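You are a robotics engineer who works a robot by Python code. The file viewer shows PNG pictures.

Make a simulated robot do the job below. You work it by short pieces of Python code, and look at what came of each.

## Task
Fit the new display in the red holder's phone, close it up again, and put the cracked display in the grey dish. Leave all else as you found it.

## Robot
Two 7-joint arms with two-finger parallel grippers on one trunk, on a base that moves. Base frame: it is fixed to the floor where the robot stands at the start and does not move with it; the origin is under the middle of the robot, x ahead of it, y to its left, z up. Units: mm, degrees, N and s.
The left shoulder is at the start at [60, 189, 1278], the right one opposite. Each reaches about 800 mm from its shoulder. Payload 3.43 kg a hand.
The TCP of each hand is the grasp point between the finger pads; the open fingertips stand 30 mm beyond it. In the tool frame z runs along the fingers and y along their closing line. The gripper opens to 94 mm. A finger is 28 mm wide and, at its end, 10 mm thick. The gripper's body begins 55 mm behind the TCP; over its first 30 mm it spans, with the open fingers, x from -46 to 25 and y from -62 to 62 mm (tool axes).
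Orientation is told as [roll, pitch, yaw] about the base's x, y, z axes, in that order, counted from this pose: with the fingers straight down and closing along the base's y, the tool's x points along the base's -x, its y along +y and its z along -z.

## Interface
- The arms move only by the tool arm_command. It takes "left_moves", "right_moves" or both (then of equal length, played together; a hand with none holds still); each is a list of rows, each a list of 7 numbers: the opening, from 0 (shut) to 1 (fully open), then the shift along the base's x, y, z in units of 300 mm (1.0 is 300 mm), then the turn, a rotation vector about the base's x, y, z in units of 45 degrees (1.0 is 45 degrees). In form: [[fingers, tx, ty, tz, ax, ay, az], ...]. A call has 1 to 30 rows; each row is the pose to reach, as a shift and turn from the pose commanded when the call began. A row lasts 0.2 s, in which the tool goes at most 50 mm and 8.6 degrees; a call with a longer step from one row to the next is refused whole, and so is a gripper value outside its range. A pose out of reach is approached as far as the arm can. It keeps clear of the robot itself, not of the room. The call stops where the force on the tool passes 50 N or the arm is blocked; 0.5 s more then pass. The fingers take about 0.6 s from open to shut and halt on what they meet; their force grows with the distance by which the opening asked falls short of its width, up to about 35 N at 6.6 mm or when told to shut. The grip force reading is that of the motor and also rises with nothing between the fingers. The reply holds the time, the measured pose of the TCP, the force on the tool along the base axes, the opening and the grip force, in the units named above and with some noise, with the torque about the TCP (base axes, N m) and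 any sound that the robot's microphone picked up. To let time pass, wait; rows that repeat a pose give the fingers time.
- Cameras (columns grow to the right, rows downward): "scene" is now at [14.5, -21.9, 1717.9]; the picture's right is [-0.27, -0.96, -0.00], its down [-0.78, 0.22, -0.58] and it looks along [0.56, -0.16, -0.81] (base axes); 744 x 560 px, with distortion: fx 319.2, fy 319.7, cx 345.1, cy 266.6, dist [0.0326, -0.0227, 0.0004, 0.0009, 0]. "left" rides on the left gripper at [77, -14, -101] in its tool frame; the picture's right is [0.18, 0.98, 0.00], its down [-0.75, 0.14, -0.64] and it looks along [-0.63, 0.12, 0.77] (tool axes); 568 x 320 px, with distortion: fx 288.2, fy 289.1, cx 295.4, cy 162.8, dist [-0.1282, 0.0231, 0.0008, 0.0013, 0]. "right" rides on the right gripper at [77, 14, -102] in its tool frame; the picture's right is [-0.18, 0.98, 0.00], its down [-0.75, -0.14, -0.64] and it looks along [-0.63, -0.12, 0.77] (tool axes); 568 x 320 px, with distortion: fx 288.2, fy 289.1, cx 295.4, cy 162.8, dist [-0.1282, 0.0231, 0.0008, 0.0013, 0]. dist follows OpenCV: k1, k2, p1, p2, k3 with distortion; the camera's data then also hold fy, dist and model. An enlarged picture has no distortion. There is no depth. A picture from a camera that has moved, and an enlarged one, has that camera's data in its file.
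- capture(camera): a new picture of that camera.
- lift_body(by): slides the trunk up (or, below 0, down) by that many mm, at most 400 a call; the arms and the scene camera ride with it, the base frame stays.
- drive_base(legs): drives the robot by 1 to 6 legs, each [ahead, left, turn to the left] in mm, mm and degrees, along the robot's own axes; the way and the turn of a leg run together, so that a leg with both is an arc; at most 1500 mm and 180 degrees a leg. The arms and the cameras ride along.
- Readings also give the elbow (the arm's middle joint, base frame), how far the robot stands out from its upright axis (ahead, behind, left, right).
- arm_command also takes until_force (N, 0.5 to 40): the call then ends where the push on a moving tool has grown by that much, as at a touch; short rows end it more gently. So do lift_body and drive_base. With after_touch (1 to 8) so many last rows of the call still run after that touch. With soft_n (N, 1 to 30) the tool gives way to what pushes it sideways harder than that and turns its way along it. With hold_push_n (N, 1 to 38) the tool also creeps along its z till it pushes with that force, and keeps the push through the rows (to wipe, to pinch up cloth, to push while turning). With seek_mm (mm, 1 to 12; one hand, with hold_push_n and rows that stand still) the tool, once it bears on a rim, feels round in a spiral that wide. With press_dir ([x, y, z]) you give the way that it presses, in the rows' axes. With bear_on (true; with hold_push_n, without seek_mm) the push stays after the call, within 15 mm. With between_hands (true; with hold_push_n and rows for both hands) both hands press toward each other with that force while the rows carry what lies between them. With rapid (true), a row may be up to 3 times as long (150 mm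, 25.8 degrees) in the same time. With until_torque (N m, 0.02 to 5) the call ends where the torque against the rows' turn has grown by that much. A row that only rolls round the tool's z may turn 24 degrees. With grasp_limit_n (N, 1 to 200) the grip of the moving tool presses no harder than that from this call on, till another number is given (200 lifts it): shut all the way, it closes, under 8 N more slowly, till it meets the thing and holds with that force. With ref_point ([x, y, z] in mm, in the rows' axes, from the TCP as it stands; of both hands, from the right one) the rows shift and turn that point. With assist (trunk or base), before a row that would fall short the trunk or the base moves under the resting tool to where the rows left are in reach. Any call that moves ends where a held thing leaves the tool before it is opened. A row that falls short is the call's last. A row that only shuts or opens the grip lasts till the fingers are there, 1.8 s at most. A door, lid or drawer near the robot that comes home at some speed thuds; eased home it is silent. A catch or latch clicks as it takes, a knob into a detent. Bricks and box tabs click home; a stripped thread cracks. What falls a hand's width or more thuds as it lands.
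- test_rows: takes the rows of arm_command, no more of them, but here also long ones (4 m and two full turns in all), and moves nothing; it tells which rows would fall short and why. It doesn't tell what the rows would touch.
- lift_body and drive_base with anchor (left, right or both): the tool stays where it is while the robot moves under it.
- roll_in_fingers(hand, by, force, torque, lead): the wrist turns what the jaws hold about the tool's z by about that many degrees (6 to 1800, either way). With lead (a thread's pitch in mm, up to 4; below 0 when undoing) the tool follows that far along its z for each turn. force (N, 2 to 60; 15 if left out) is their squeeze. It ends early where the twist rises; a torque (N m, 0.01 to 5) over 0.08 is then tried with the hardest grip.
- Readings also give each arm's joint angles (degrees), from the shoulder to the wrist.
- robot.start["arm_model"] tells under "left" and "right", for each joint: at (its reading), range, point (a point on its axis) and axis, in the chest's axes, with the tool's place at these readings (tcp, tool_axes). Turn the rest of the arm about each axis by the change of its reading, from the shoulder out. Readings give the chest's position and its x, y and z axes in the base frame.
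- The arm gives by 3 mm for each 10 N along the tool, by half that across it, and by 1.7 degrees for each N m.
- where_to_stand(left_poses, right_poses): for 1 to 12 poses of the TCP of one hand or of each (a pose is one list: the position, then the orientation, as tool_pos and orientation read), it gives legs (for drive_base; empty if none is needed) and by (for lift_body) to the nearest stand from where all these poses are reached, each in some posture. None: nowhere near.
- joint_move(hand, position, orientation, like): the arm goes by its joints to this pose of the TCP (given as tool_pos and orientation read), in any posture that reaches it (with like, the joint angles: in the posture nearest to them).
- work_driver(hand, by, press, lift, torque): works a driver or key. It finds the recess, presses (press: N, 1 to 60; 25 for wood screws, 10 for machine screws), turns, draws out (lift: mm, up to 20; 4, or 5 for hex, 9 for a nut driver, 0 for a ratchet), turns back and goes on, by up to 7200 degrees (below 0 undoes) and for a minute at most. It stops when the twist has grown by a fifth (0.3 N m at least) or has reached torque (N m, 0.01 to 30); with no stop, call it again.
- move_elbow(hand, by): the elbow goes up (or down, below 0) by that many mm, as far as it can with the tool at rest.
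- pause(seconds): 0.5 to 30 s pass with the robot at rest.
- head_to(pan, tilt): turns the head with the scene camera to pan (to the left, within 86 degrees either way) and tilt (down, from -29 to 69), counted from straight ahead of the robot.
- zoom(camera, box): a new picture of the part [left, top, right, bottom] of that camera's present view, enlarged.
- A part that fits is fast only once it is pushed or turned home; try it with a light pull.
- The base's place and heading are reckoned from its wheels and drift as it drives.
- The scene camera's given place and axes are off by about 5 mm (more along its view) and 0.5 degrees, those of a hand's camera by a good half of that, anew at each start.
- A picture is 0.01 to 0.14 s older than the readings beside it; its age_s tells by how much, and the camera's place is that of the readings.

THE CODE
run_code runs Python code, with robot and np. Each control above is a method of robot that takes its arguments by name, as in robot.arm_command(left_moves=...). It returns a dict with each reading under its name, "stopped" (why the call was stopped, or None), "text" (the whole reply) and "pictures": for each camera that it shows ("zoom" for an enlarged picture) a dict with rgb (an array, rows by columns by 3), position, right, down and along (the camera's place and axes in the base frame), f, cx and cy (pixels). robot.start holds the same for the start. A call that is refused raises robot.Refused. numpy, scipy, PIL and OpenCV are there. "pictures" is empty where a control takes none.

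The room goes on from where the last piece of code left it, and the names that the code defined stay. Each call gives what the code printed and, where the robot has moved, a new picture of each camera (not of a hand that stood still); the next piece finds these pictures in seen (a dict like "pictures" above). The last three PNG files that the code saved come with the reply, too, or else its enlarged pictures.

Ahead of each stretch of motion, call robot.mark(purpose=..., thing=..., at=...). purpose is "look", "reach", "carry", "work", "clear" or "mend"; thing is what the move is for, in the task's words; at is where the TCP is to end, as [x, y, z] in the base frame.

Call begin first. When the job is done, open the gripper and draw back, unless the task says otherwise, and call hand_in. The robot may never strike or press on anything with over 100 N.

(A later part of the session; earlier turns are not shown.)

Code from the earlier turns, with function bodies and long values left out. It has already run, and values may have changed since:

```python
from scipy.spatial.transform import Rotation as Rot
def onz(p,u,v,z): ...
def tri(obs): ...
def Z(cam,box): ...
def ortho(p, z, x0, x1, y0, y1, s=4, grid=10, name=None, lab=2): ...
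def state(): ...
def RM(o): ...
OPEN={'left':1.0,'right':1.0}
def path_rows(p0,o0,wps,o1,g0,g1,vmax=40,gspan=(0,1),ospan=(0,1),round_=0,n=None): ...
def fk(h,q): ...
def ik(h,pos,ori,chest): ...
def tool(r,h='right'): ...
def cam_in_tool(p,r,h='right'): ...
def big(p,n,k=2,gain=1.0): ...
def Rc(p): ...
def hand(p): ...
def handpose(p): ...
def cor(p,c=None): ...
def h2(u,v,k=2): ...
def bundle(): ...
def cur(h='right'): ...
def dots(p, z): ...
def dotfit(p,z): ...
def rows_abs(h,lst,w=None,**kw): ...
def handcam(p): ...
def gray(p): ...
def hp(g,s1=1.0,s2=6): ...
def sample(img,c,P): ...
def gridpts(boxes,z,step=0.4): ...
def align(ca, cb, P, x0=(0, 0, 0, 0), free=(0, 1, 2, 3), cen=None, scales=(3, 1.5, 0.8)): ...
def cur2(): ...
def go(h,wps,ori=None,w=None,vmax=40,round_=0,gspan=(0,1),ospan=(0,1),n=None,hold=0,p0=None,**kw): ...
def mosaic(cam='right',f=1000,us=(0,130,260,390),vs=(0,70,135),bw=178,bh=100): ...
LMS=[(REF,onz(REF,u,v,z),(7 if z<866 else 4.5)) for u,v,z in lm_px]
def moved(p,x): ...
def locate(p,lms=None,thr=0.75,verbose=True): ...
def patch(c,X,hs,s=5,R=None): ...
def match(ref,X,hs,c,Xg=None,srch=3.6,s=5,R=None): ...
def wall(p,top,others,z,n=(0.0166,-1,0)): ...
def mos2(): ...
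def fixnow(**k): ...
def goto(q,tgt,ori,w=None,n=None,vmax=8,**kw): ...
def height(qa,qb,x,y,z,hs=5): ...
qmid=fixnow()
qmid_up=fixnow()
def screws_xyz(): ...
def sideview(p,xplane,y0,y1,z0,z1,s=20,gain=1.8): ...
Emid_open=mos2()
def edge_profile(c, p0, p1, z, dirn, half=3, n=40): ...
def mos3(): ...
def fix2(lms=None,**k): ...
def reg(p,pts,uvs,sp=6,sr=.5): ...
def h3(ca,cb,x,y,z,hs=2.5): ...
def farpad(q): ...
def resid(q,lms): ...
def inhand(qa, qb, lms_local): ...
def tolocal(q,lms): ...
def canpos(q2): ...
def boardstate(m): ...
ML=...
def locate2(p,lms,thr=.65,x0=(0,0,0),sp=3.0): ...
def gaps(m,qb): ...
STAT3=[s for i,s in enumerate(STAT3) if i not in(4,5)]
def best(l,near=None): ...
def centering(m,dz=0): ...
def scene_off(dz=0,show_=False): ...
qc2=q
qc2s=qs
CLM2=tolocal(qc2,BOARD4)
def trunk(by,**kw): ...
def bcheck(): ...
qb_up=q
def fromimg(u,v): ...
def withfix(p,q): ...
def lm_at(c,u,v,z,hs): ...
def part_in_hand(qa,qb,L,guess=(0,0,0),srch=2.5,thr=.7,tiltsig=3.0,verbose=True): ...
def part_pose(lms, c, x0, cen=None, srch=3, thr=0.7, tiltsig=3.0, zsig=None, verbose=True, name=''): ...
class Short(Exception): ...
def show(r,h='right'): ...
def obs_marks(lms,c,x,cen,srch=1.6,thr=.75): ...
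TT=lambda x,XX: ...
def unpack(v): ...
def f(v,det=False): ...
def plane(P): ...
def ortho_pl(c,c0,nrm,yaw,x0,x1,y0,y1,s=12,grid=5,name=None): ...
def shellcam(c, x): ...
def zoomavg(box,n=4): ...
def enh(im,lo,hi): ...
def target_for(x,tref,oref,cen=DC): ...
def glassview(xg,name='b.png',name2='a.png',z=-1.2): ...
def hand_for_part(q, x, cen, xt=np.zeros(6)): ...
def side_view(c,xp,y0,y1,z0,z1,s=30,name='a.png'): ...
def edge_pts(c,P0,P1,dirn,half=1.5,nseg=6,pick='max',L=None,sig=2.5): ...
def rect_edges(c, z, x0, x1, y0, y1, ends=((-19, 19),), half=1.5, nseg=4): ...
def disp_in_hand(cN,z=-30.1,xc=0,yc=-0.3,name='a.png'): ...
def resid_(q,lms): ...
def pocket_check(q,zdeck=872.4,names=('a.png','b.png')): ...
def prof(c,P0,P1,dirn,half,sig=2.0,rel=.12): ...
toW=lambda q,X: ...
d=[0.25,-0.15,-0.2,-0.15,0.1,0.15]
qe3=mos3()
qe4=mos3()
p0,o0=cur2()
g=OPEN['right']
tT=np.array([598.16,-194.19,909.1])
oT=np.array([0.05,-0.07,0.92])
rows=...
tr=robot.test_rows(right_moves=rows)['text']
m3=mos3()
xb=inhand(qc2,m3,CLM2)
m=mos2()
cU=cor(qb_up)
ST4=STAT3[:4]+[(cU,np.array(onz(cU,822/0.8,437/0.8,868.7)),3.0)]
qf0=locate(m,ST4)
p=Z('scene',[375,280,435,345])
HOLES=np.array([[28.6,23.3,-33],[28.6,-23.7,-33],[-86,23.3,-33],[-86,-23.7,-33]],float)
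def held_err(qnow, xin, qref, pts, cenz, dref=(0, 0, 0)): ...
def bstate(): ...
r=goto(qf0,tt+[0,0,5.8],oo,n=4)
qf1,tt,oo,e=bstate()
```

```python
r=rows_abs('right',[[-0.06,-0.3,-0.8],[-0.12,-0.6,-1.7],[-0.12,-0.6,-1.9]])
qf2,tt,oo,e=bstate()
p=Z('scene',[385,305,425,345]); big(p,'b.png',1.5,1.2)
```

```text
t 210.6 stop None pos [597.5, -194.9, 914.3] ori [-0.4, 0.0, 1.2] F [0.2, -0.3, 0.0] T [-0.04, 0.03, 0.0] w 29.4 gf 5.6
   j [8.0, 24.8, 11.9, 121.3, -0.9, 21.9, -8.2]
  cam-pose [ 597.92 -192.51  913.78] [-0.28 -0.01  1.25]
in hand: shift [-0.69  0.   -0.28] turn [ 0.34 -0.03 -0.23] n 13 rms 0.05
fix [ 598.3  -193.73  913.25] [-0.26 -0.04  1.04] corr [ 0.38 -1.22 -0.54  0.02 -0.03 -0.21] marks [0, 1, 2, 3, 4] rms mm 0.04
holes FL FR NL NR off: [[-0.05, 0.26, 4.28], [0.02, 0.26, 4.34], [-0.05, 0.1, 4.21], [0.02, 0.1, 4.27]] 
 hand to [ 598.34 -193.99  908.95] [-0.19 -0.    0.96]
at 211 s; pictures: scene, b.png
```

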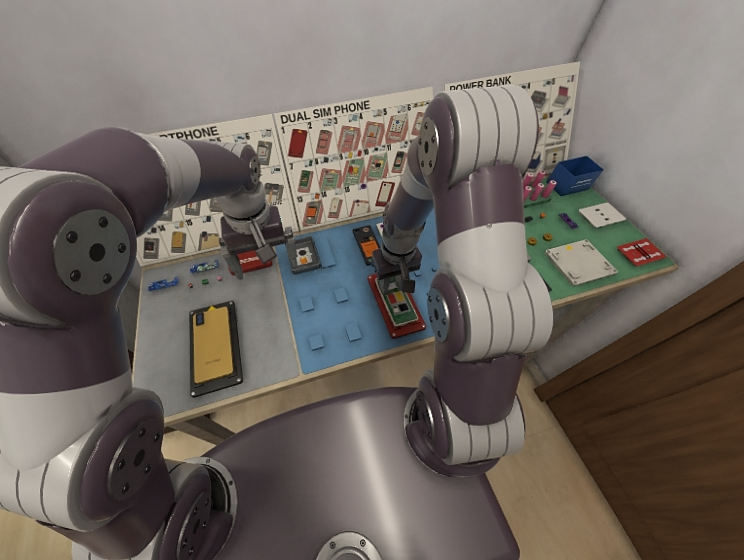

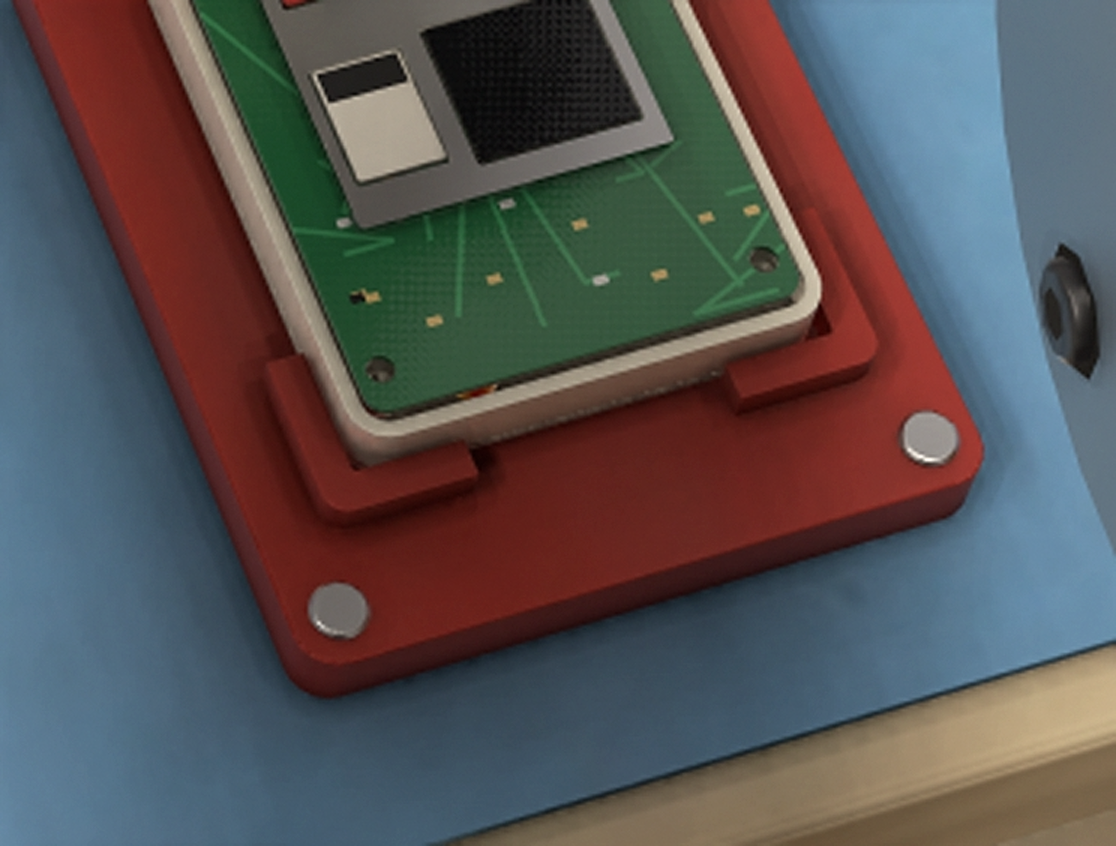

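```python
r=rows_abs('right',[[0,-0.17,-0.4],[0,-0.17,-1.0],[0,-0.17,-1.6],[0,-0.17,-2.1]],until_force=2.5)
qf3,tt,oo,e=bstate()
p=Z('scene',[385,305,425,345]); big(p,'b.png',1.5,1.2)
```

```text
t 211.5 stop None pos [597.8, -194.7, 911.9] ori [-0.4, 0.0, 1.2] F [-0.5, -0.6, -0.7] T [-0.03, -0.01, 0.02] w 29.4 gf 6.1
   j [8.1, 25.1, 12.1, 121.2, -0.9, 21.5, -8.3]
  cam-pose [ 597.54 -193.45  911.43] [-0.28  0.03  1.23]
in hand: shift [-0.69  0.   -0.27] turn [ 0.33 -0.02 -0.23] n 13 rms 0.05
fix [ 598.22 -194.13  911.12] [-0.26 -0.02  1.05] corr [ 0.68 -0.68 -0.31  0.03 -0.04 -0.18] marks [0, 1, 2, 3, 4] rms mm 0.04
holes FL FR NL NR off: [[-0.15, -0.13, 2.14], [-0.07, -0.13, 2.2], [-0.15, -0.31, 2.15], [-0.07, -0.31, 2.21]] 
 hand to [ 598.33 -194.    908.95] [-0.18 -0.02  0.96]
at 212 s; pictures: scene, b.png
```

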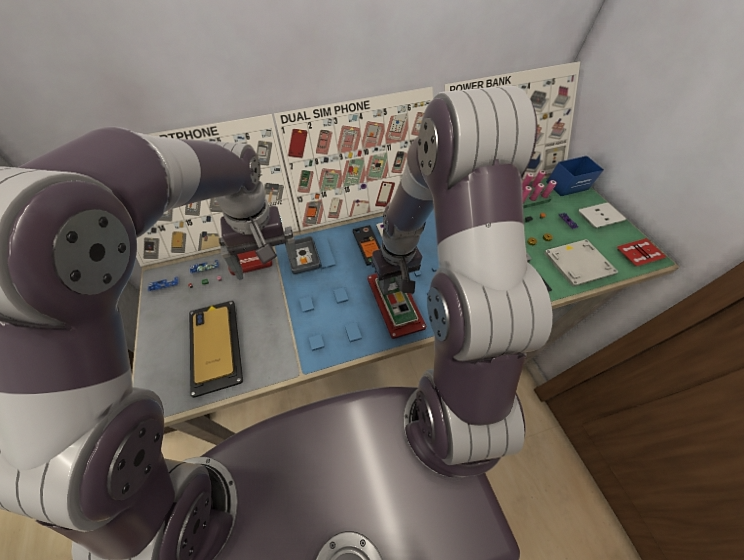

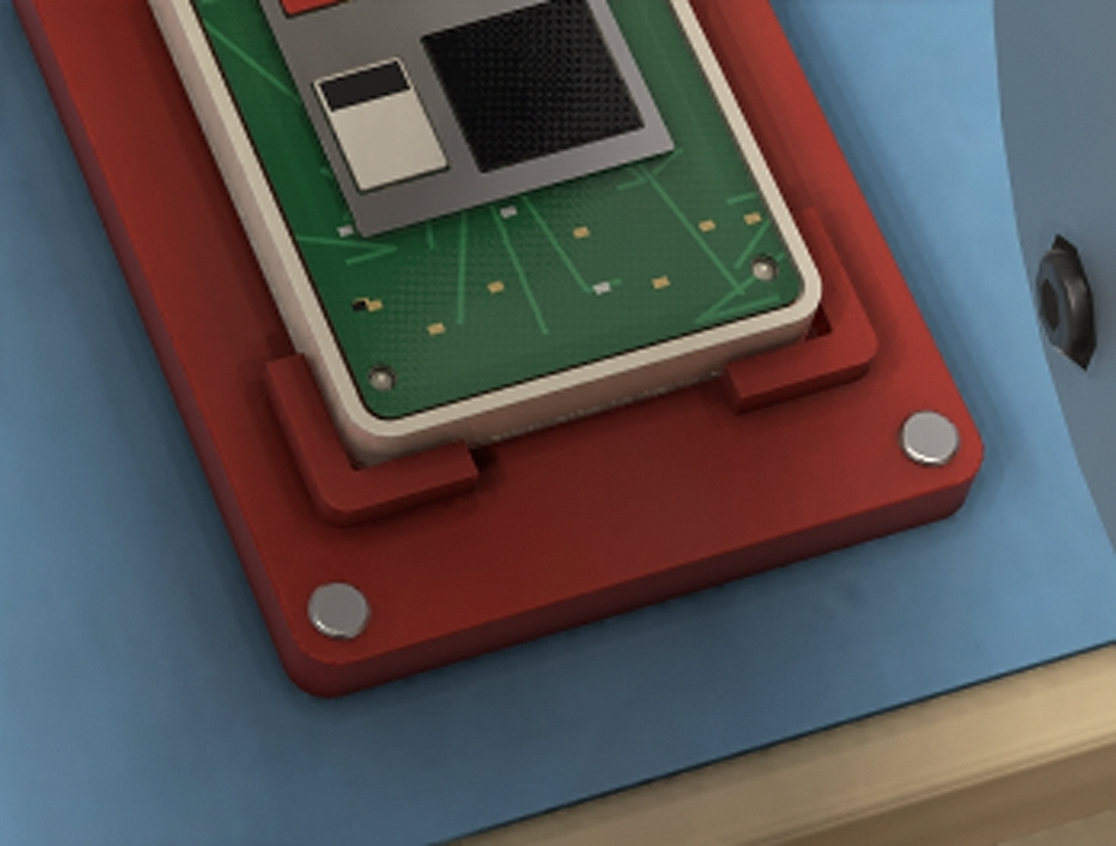

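```python
r=rows_abs('right',[[0.08,0.18,-0.5],[0.1,0.22,-1.1],[0.1,0.24,-1.7],[0.1,0.25,-2.1]],until_force=2.5)
qf4,tt,oo,e=bstate()
p=Z('scene',[385,305,425,345]); big(p,'b.png',1.5,1.2)
```

```text
t 212.5 stop None pos [597.3, -194.4, 910.5] ori [-0.4, 0.0, 1.2] F [-0.3, 0.3, -0.3] T [0.0, -0.02, 0.03] w 29.4 gf 5.8
   j [8.1, 25.3, 12.2, 121.1, -0.9, 21.2, -8.2]
  cam-pose [ 597.06 -192.94  909.27] [-0.32  0.08  1.28]
in hand: shift [-0.7   0.   -0.27] turn [ 0.4  -0.   -0.28] n 13 rms 0.05
fix [ 598.46 -194.    909.52] [-0.27  0.02  1.05] corr [ 1.4  -1.06  0.25  0.05 -0.06 -0.23] marks [0, 1, 2, 3, 4] rms mm 0.04
holes FL FR NL NR off: [[0.08, -0.02, 0.54], [0.12, -0.02, 0.56], [0.08, -0.12, 0.66], [0.12, -0.11, 0.67]] 
 hand to [ 598.32 -193.96  908.94] [-0.25 -0.04  1.  ]
at 213 s; pictures: scene, b.png
```

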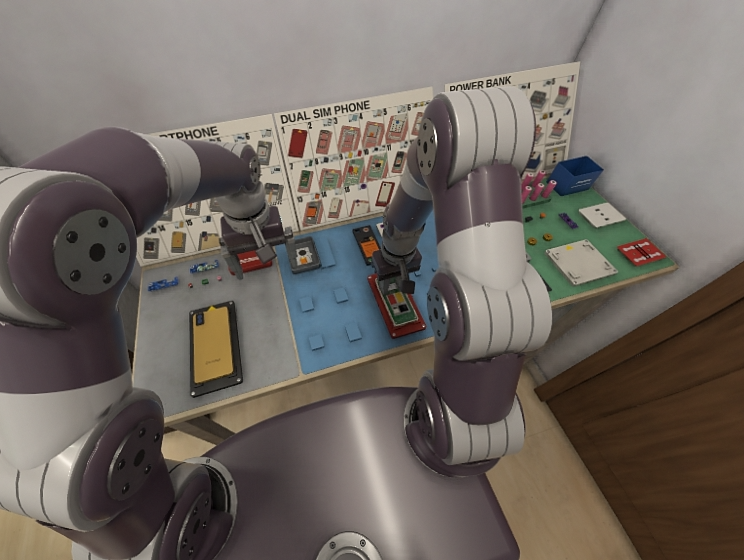

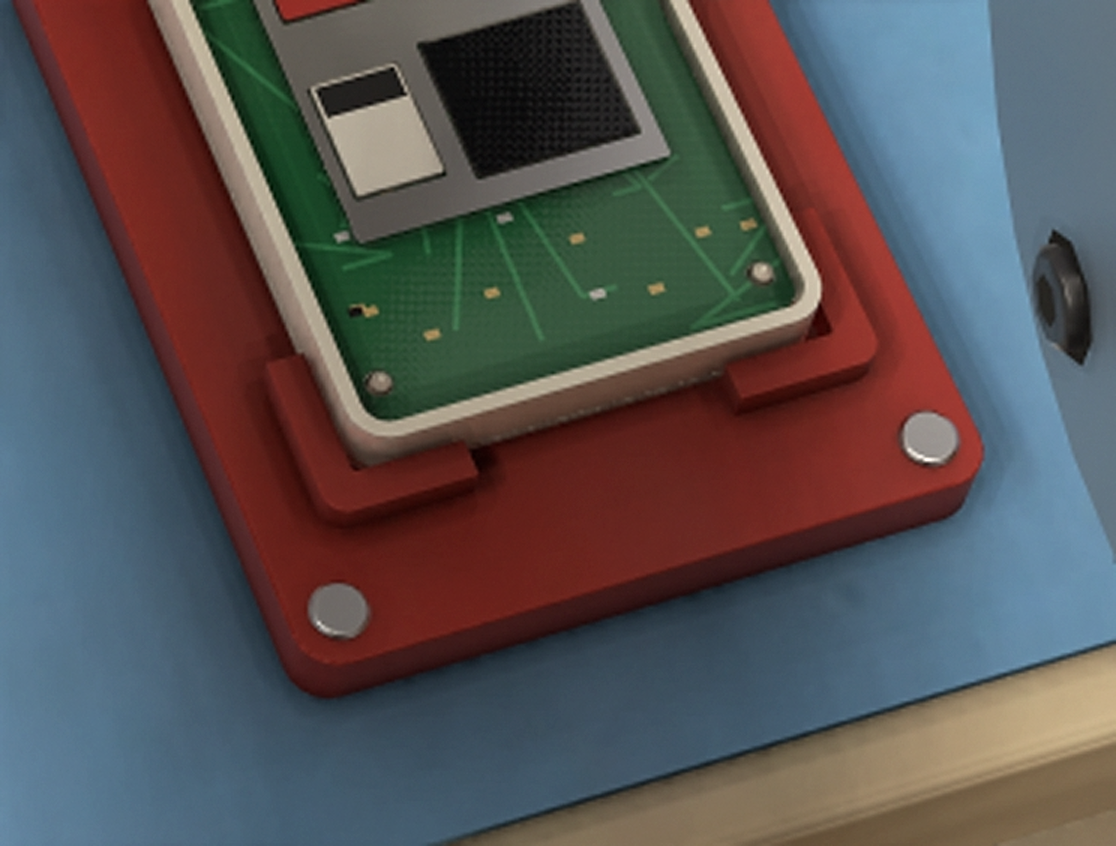

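```python
rows=[[w/94,0,0,z/300,0,0,0] for w,z in ((28,-0.35),(28,-0.5),(32.2,-0.5),(32.2,-0.5),(32.2,-0.5))]
r=robot.arm_command(right_moves=rows);OPEN['right']=32.2/94;show(r)
qf5,tt,oo,e=bstate()
p=Z('scene',[375,285,430,345]); big(p,'b.png',1.5,1.2);big(qf5,'a.png',0.8,1.2)
```

```text
t 213.6 stop None pos [597.8, -194.1, 908.9] ori [-0.4, 0.1, 1.2] F [1.1, 0.1, 1.4] T [0.02, -0.03, -0.01] w 32.6 gf 0.0
   j [8.1, 25.4, 12.3, 121.1, -0.8, 21.2, -8.4]
in hand: shift [-0.65  0.18 -0.14] turn [ 0.17  0.08 -0.24] n 13 rms 0.05
fix [ 598.38 -194.13  908.83] [-0.21  0.02  1.03] corr [-0.   -0.33 -0.65  0.02 -0.04 -0.17] marks [0, 1, 2, 3, 4] rms mm 0.03
holes FL FR NL NR off: [[0.03, 0.07, -0.13], [0.09, 0.07, 0.03], [0.04, -0.08, 0.15], [0.09, -0.08, 0.31]] 
 hand to [ 598.24 -194.27  908.81] [-0.02 -0.12  0.96]
at 214 s; pictures: scene, right, b.png, a.png
```

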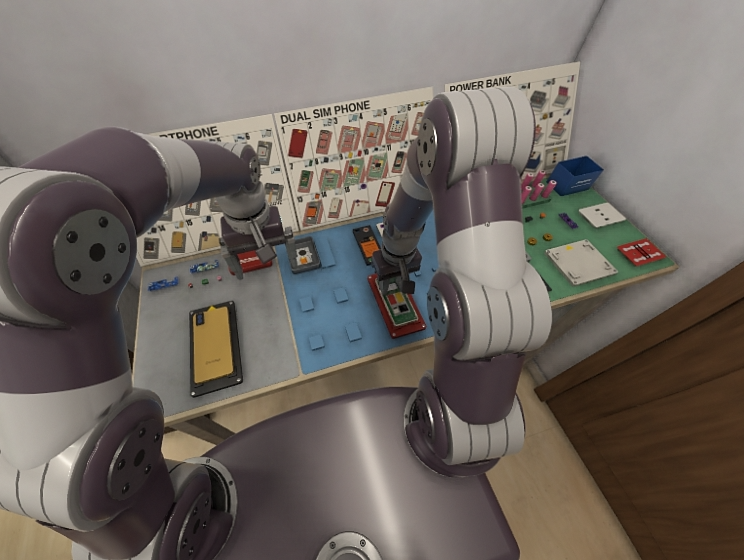

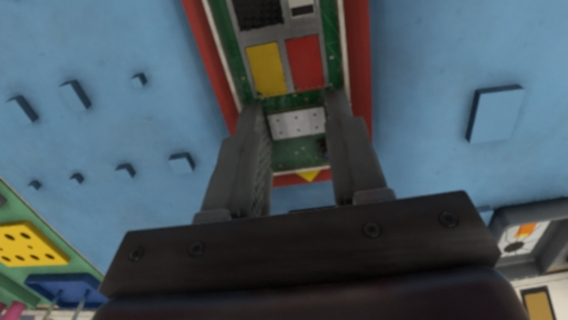

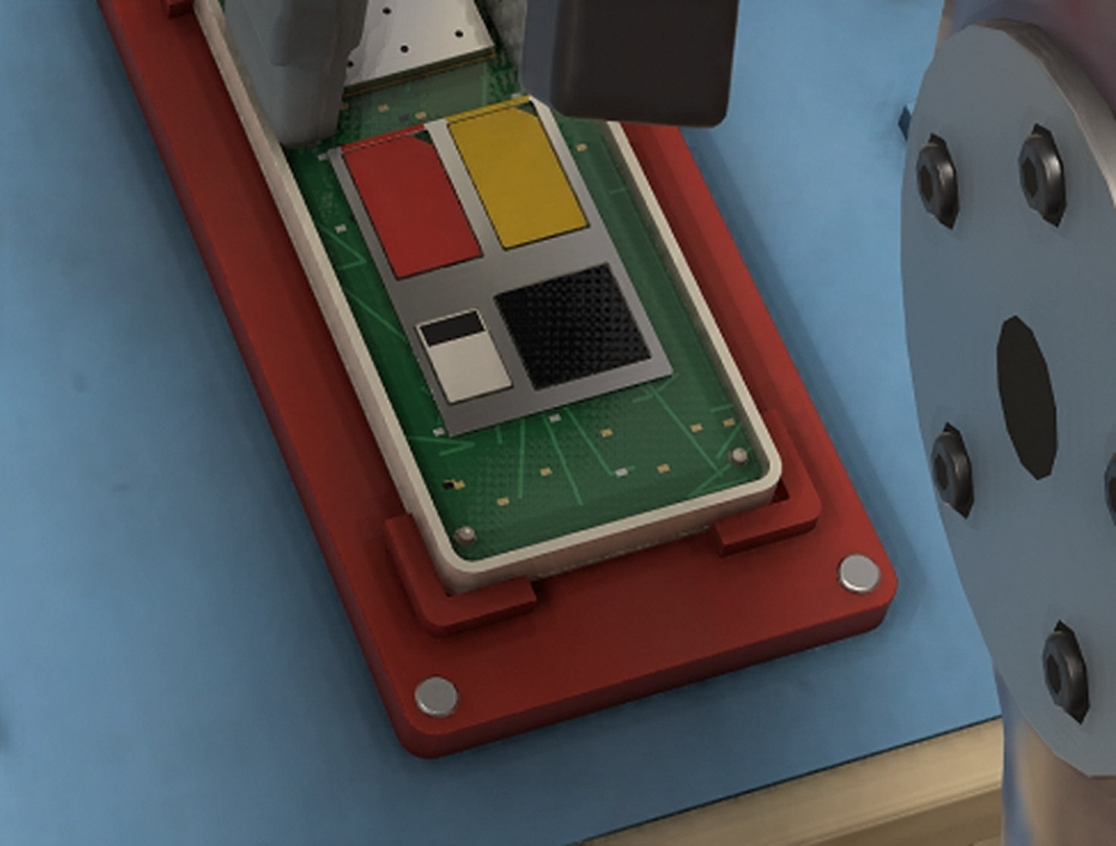

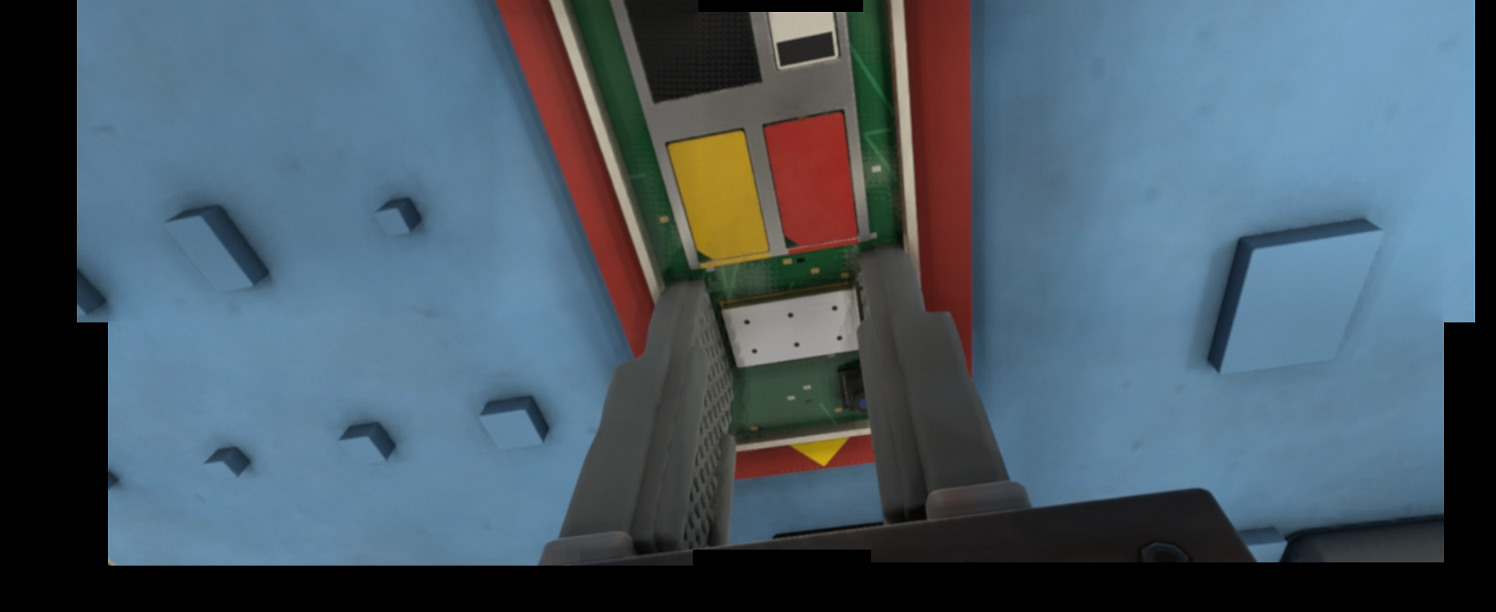

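```python
robot.mark(purpose='clear',thing="phone's green board",at=[598,-194.1,923])
rows=[[w/94,0,0,z/300,0,0,0] for w,z in ((32.2,1.5),(32.2,5),(40,9.5),(52,13),(57.5,14.5))]
tr=robot.test_rows(right_moves=rows)['text'];assert 'every row' in tr
r=robot.arm_command(right_moves=rows);OPEN['right']=57.5/94;show(r)
qg0=locate(mos2(),ST4);p=Z('right',[205,0,385,195]); big(p,'b.png',2.5,1.3)
big(qmid_up,'a.png',0.8,1.2);big(Emid_open,'c.png',0.8,1.2)
```

```text
t 214.9 stop None pos [597.1, -195.5, 924.5] ori [0.0, 0.1, 1.3] F [0.0, -0.1, -0.6] T [0.02, 0.01, 0.02] w 57.9 gf 0.2
   j [8.2, 23.5, 11.2, 121.5, -0.4, 23.8, -8.8]
fix [ 598.03 -194.24  923.26] [-0.1   0.04  1.01] corr [ 0.88 -0.03  0.14  0.01 -0.05 -0.24] marks [0, 1, 2, 3, 4] rms mm 0.07
at 215 s; pictures: scene, right, b.png, a.png, c.png
```

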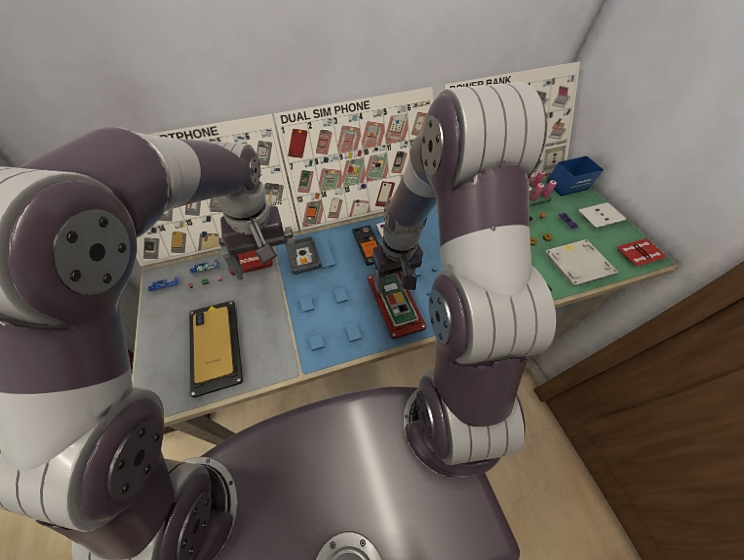

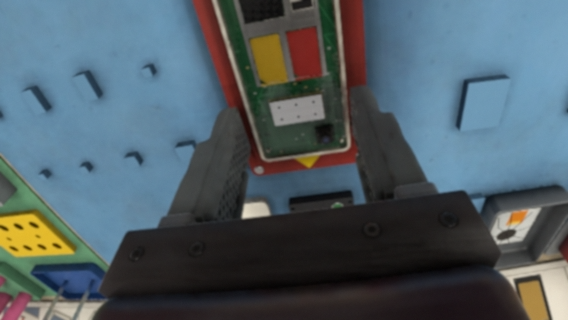

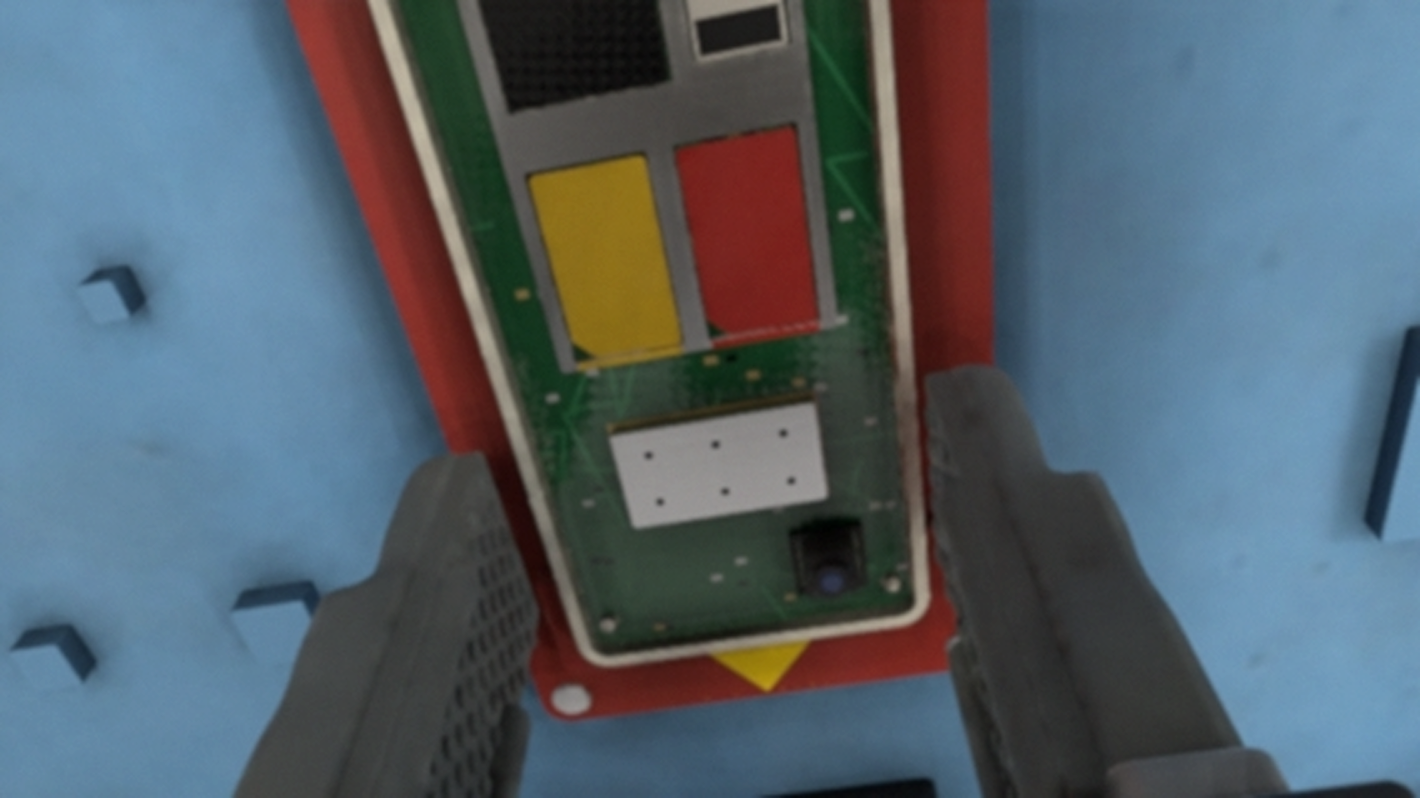

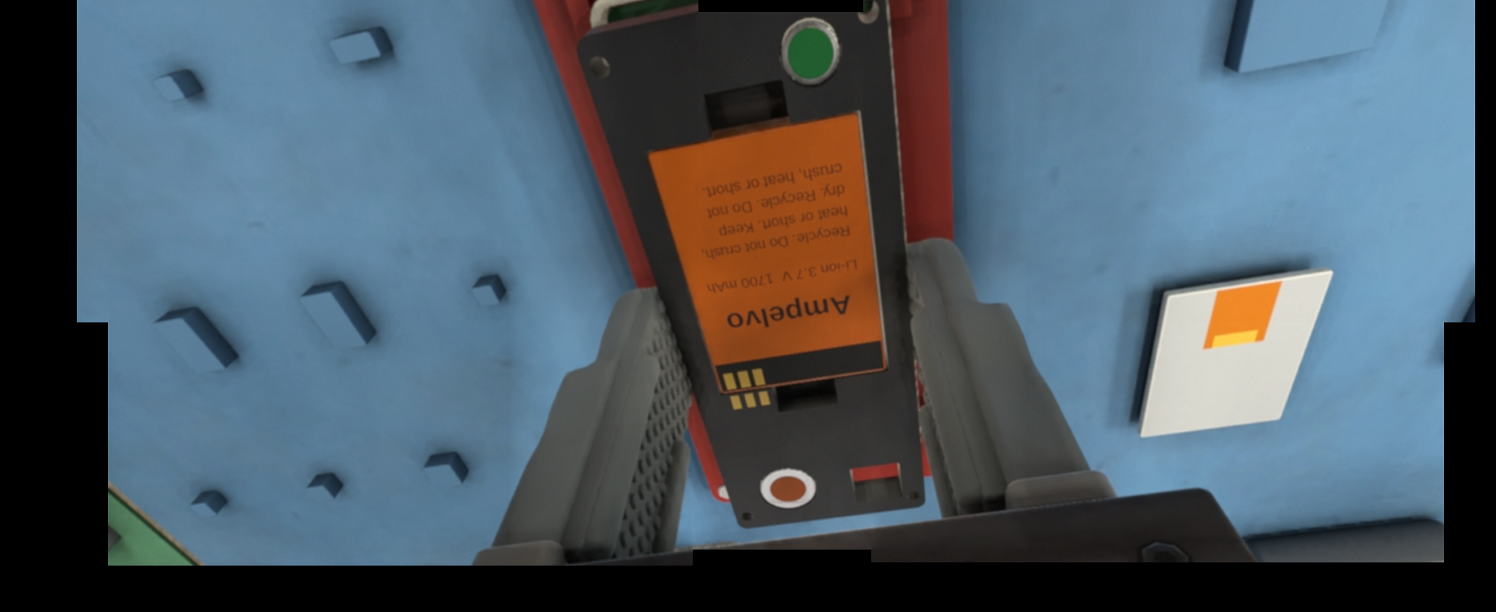

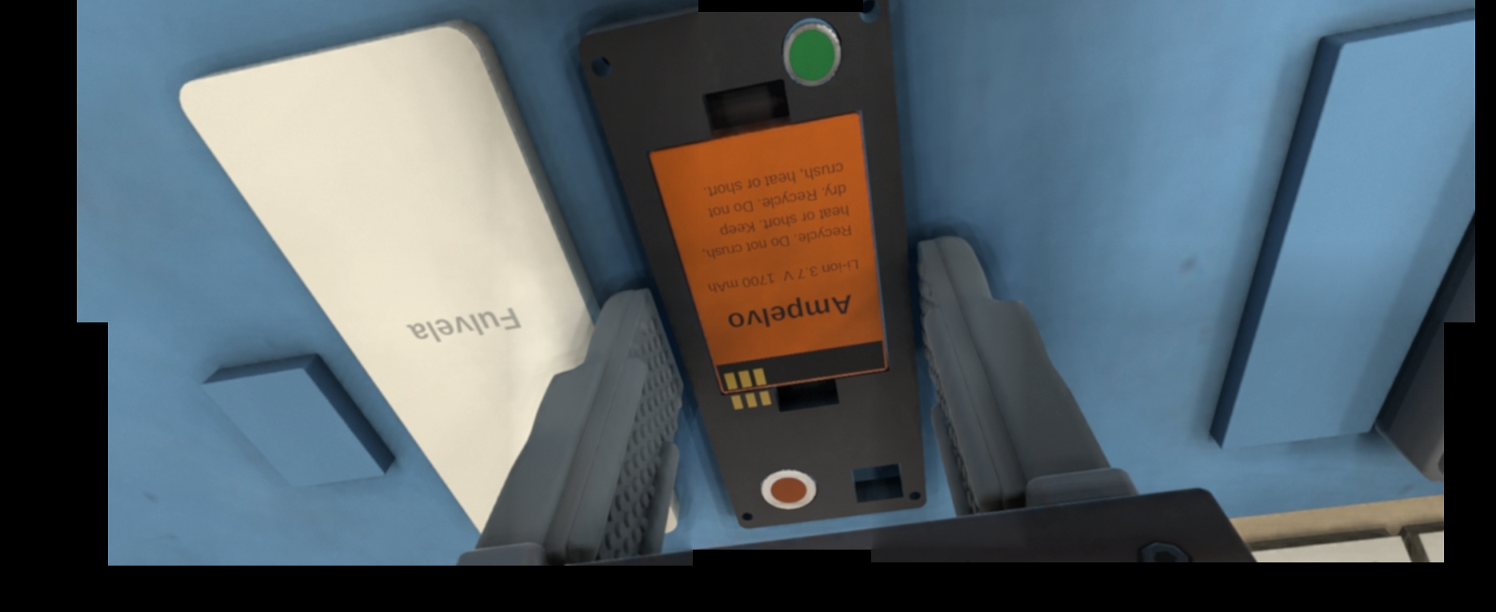

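```python
robot.mark(purpose='reach',thing="phone's inner frame with battery",at=[752.4,-188.8,896])
p0,o0=cur2();g=OPEN['right']
rows=path_rows(p0,o0,[[735,-189.5,921],[752.4,-189.6,905]],[-0.2,0.1,1.1],g,g,30,(0,1),(0,1),14,11)
tr=robot.test_rows(right_moves=rows)['text'];print(tr);assert 'every row' in tr
r=robot.arm_command(right_moves=rows);show(r)
cM=handcam(qmid);c3=dict(cM);c3['rgb']=np.clip(cM['rgb']*1.8,0,255).astype(np.uint8);ortho(c3,-28.4,-70,70,-32,32,s=8,grid=10,lab=1,name='a.png')
EM=[(cor(Emid_open),toW(Emid_open,X),hs) for X,hs in ML]
m=mos2();qm0=locate2(m,EM);print('err',handpose(qm0)[0]-handpose(Emid_open)[0],handpose(qm0)[1]-handpose(Emid_open)[1])
inhand(qmid,Emid_open,ML);big(qm0,'b.png',0.8,1.3)
```

```text
every row is in reach
t 217.4 stop None pos [752.8, -188.8, 904.6] ori [-0.2, 0.1, 0.7] F [-0.6, -0.2, -0.5] T [-0.02, -0.02, -0.01] w 57.9 gf 0.1
   j [4.9, 48.7, 2.7, 85.2, -0.4, 43.4, -5.1]
fix [ 752.19 -188.55  904.28] [-0.29  0.09  0.72] corr [-1.46 -1.3  -0.09  0.    0.01 -0.06] marks [0, 1, 2, 3, 4, 5, 6, 8, 9] rms mm 0.02
err [-0.24  0.22  8.23] [-0.03 -0.15 -0.3 ]
in hand: shift [ 0.24  0.17 -0.39] turn [-0.08 -0.62  0.01] n 9 rms 0.04
at 217 s; pictures: scene, right, a.png, b.png
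```

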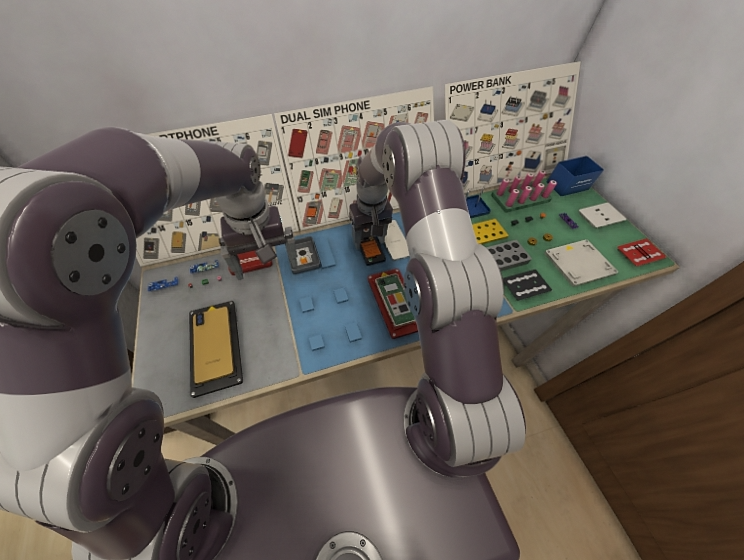

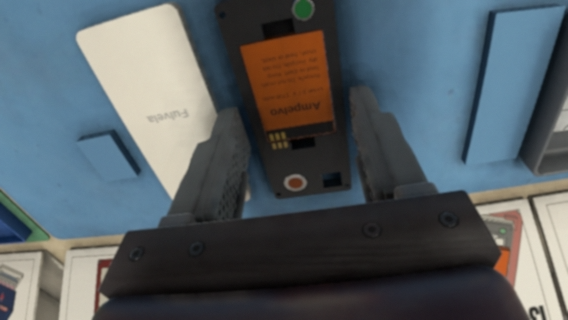

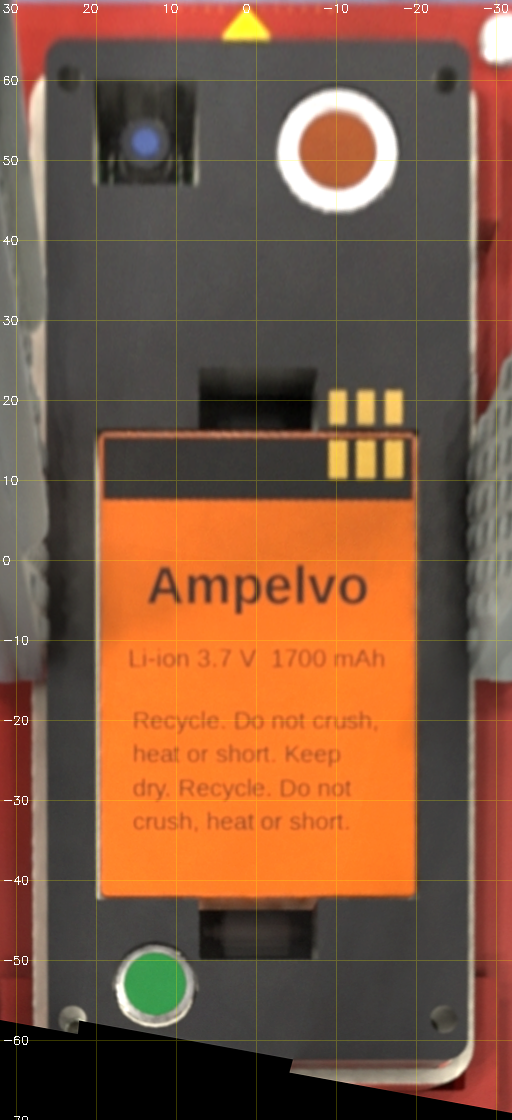

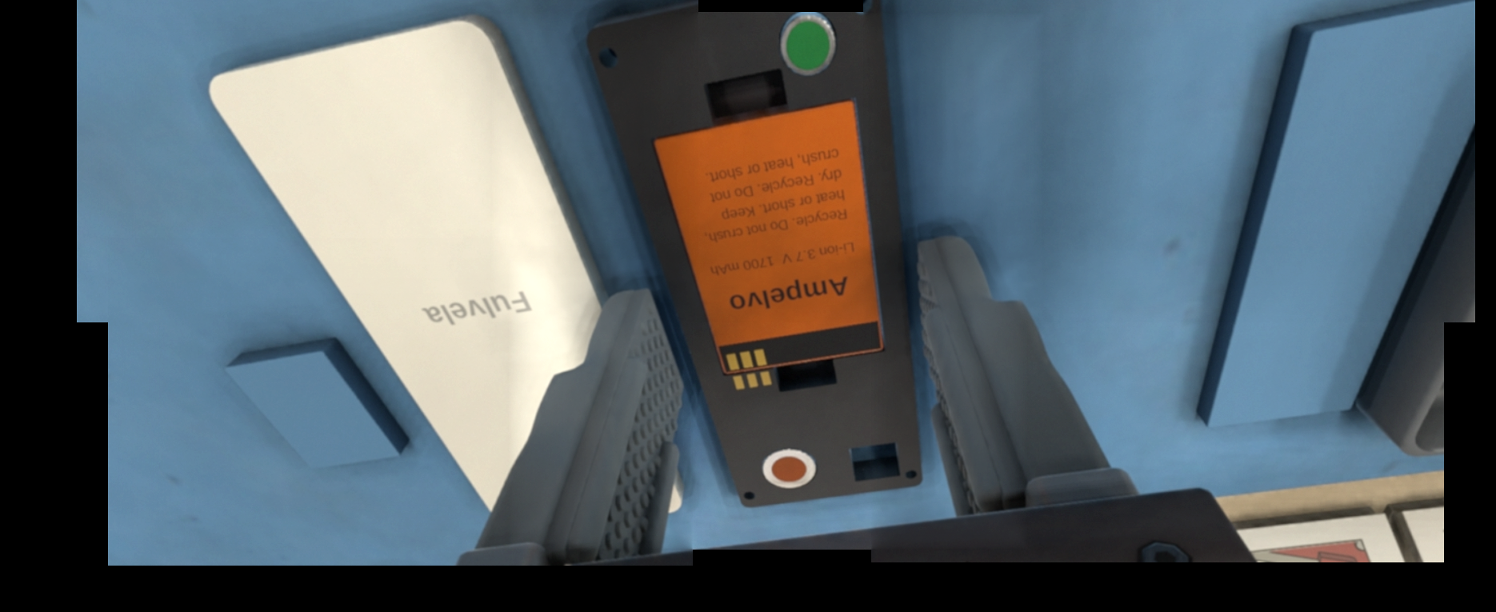

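```python
FL=[(np.array(X+[-28.4]),hs) for X,hs in (([60.3,23.5],2.6),([60.3,-23.6],2.6),([20.3,-13.5],3.2),([23.8,7.2],3),([23.8,-7.2],2.5),([-49.8,7],2.2),([-49.8,-7.5],3),([-57.4,-23.4],2.6),([47.5,19.5],2.5))]
def inhand_v(qa,qb,L):
    ca,cb=handcam(qa),handcam(qb)
    for i,(X,hs) in enumerate(L):
        uv,s=match(ca,X,hs,cb,srch=2)
        print(i,X[:2],None if uv is None else (np.array(onz(cb,uv[0],uv[1],X[2]))-X)[:2],round(float(s),2),end=' | ')
    print()
inhand_v(qmid,Emid_open,FL);xi=inhand(qmid,Emid_open,FL)
tM=handpose(Emid_open)[0]+[-0.07,0.21,-0.39];oM=np.array([-0.3,-0.3,1.03])
r=goto(qm0,tM,oM,n=5,until_force=3)
m=mos2();qm1=locate2(m,EM);print('err',handpose(qm1)[0]-tM,handpose(qm1)[1]-oM);inhand(qmid,m,ML);inhand(qmid,m,FL)
```

```text
0 [60.3 23.5] [0.13 0.11] 0.72 | 1 [ 60.3 -23.6] [0.14 0.28] 0.82 | 2 [ 20.3 -13.5] [0.02 0.23] 1.0 | 3 [23.8  7.2] [0.05 0.23] 0.87 | 4 [23.8 -7.2] [0.03 0.15] 0.87 | 5 [-49.8   7. ] [-0.05  0.1 ] 0.89 | 6 [-49.8  -7.5] [-0.13 -0.04] 0.9 | 7 [-57.4 -23.4] [ 1.26 -1.67] 0.46 | 8 [47.5 19.5] [0.16 0.43] 0.8 | 
in hand: shift [-0.17  0.19  0.29] turn [0.21 0.02 0.12] n 8 rms 0.07
t 218.7 stop None pos [753.8, -189.1, 896.3] ori [-0.2, 0.1, 1.2] F [-0.5, 0.3, -0.9] T [0.02, -0.03, -0.01] w 57.9 gf 0.1
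   j [4.9, 49.7, 3.1, 84.7, -0.3, 42.6, -5.7]
  cam-pose [ 752.32 -188.79  895.83] [-0.08  0.14  1.15]
fix [ 752.92 -188.74  896.13] [-0.11  0.14  1.23] corr [ 0.6   0.05  0.3  -0.02  0.    0.07] marks [0, 1, 2, 3, 4, 5, 6, 8, 9] rms mm 0.02
err [ 0.57 -0.18  0.48] [0.19 0.44 0.2 ]
in hand: shift [-0.31  0.08 -0.48] turn [-0.02 -0.54 -0.19] n 9 rms 0.04
in hand: shift [-0.69  0.1   0.21] turn [ 0.19  0.11 -0.08] n 8 rms 0.07
at 219 s; pictures: scene, right, 1352_zoom.png, 1353_zoom.png, 1354_zoom.png
```

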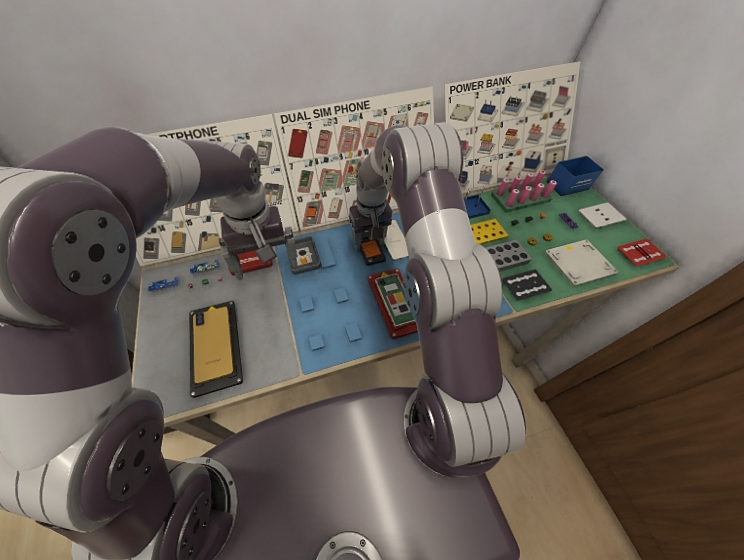

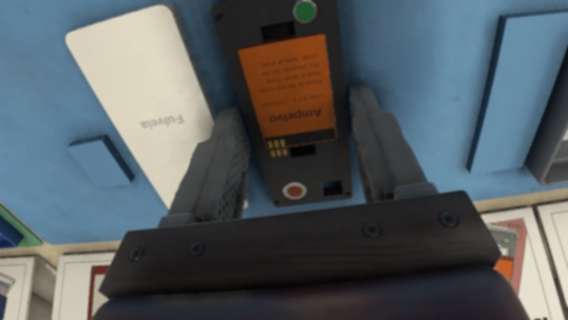

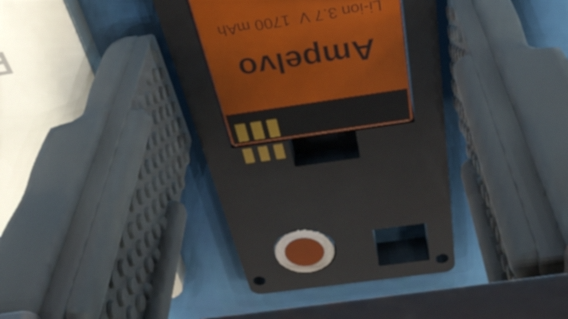

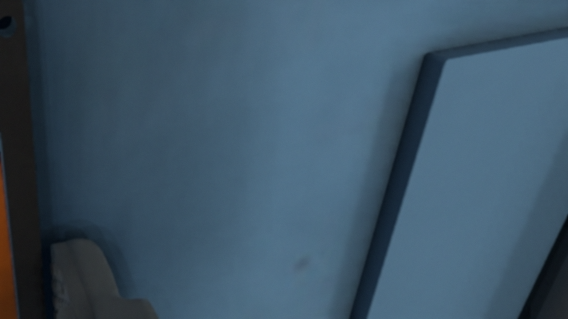

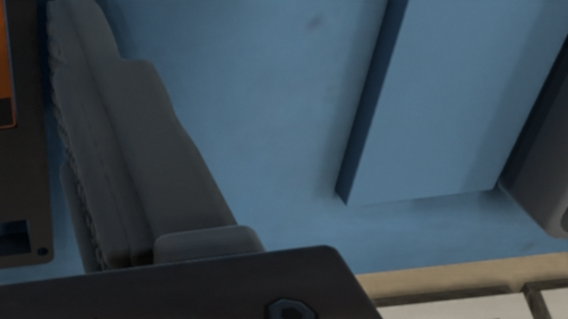

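```python
rows=[[w/94,-0.3/300,0,0,0,0,0] for w in (54,49.6,49.6,49.6)]
r=robot.arm_command(right_moves=rows);OPEN['right']=49.6/94;show(r)
qm2=mos2();inhand(qmid,qm2,ML);xi=inhand(qmid,qm2,FL)
assert 51.5<r['right_grip_width']<54 and r['right_gripper_force']>8
robot.mark(purpose='carry',thing="phone's inner frame with battery",at=[568.4,-194.7,912.6])
p0,o0=cur2();g=OPEN['right']
rows=path_rows(p0,o0,[[p0[0]-2,p0[1],930],[578,-194.5,931],[567.7,-194.7,924.5]],[0.04,0.15,1.0],g,g,30,(0,1),(0.1,0.9),14,21)
tr=robot.test_rows(right_moves=rows)['text'];print(tr);assert 'every row' in tr
print(np.round(np.array(rows)[:,1:4]*300+p0,0).tolist())
r=robot.arm_command(right_moves=rows);show(r)
m=mos2();inhand(qmid,m,ML);xi=inhand(qmid,m,FL);inhand_v(qmid,m,FL)
qm3=locate(m,LMS);_=locate(qmid_up,LMS);_=locate(qmid,LMS);big(qm3,'a.png',0.8,1.3)
p=Z('scene',[375,285,435,345]); big(p,'b.png',1.5,1.2)
```

```text
t 219.8 stop None pos [753.4, -189.4, 896.2] ori [-0.3, -0.2, 1.2] F [-0.2, 0.3, 0.2] T [-0.01, -0.05, 0.02] w 52.6 gf 13.5
   j [5.0, 49.3, 3.2, 85.1, -0.4, 41.9, -5.8]
in hand: shift [-0.19 -0.18 -0.16] turn [ 0.   -0.09 -0.02] n 9 rms 0.07
in hand: shift [-0.32 -0.22  0.06] turn [0.3  0.25 0.17] n 8 rms 0.08
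every row is in reach
[[753.0, -189.0, 897.0], [753.0, -189.0, 900.0], [753.0, -189.0, 906.0], [752.0, -189.0, 914.0], [750.0, -189.0, 924.0], [741.0, -190.0, 930.0], [728.0, -190.0, 930.0], [713.0, -190.0, 930.0], [698.0, -191.0, 930.0], [682.0, -191.0, 930.0], [666.0, -192.0, 930.0], [650.0, -192.0, 931.0], [635.0, -193.0, 931.0], [620.0, -193.0, 931.0], [607.0, -194.0, 931.0], [595.0, -194.0, 931.0], [585.0, -194.0, 931.0], [577.0, -194.0, 929.0], [572.0, -195.0, 927.0], [569.0, -195.0, 925.0], [568.0, -195.0, 924.0]]
t 224.5 stop None pos [567.1, -194.6, 924.5] ori [0.1, 0.6, 0.7] F [-0.1, 0.6, -0.6] T [-0.01, -0.01, -0.02] w 52.6 gf 14.3
   j [9.2, 21.0, 10.5, 128.4, 0.0, 20.6, -9.7]
in hand: shift [-0.52 -0.11  0.37] turn [-0.01  0.29 -0.07] n 9 rms 0.07
in hand: shift [-0.27 -0.18  0.01] turn [0.32 0.3  0.09] n 7 rms 0.10
0 [60.3 23.5] [-0.57 -0.07] 0.76 | 1 [ 60.3 -23.6] [-0.72  0.02] 0.88 | 2 [ 20.3 -13.5] [-0.4  -0.12] 0.99 | 3 [23.8  7.2] [-0.26 -0.08] 0.94 | 4 [23.8 -7.2] [-0.37 -0.16] 0.97 | 5 [-49.8   7. ] [-0.19 -0.44] 0.87 | 6 [-49.8  -7.5] [-0.37 -0.15] 0.96 | 7 [-57.4 -23.4] [-1.61  0.05] 0.41 | 8 [47.5 19.5] None 0.0 | 
fix [ 567.87 -194.35  924.69] [0.16 0.49 0.73] corr [ 1.78 -0.41  0.19 -0.01  0.    0.01] marks [1, 2, 3, 4, 6, 7, 8, 9] rms mm 0.02
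fix [ 567.78 -194.89  929.57] [ 0.13 -0.12  0.9 ] corr [ 0.01 -0.01 -0.05 -0.01 -0.01 -0.  ] marks [1, 2, 3, 4, 6, 7, 8, 9] rms mm 0.03
fix [ 567.62 -194.74  912.64] [0.07 0.13 0.83] corr [-0.   -0.04  0.03  0.03 -0.02 -0.  ] marks [2, 3, 6, 7, 8, 9, 10] rms mm 0.02
at 224 s; pictures: scene, right, a.png, b.png
```

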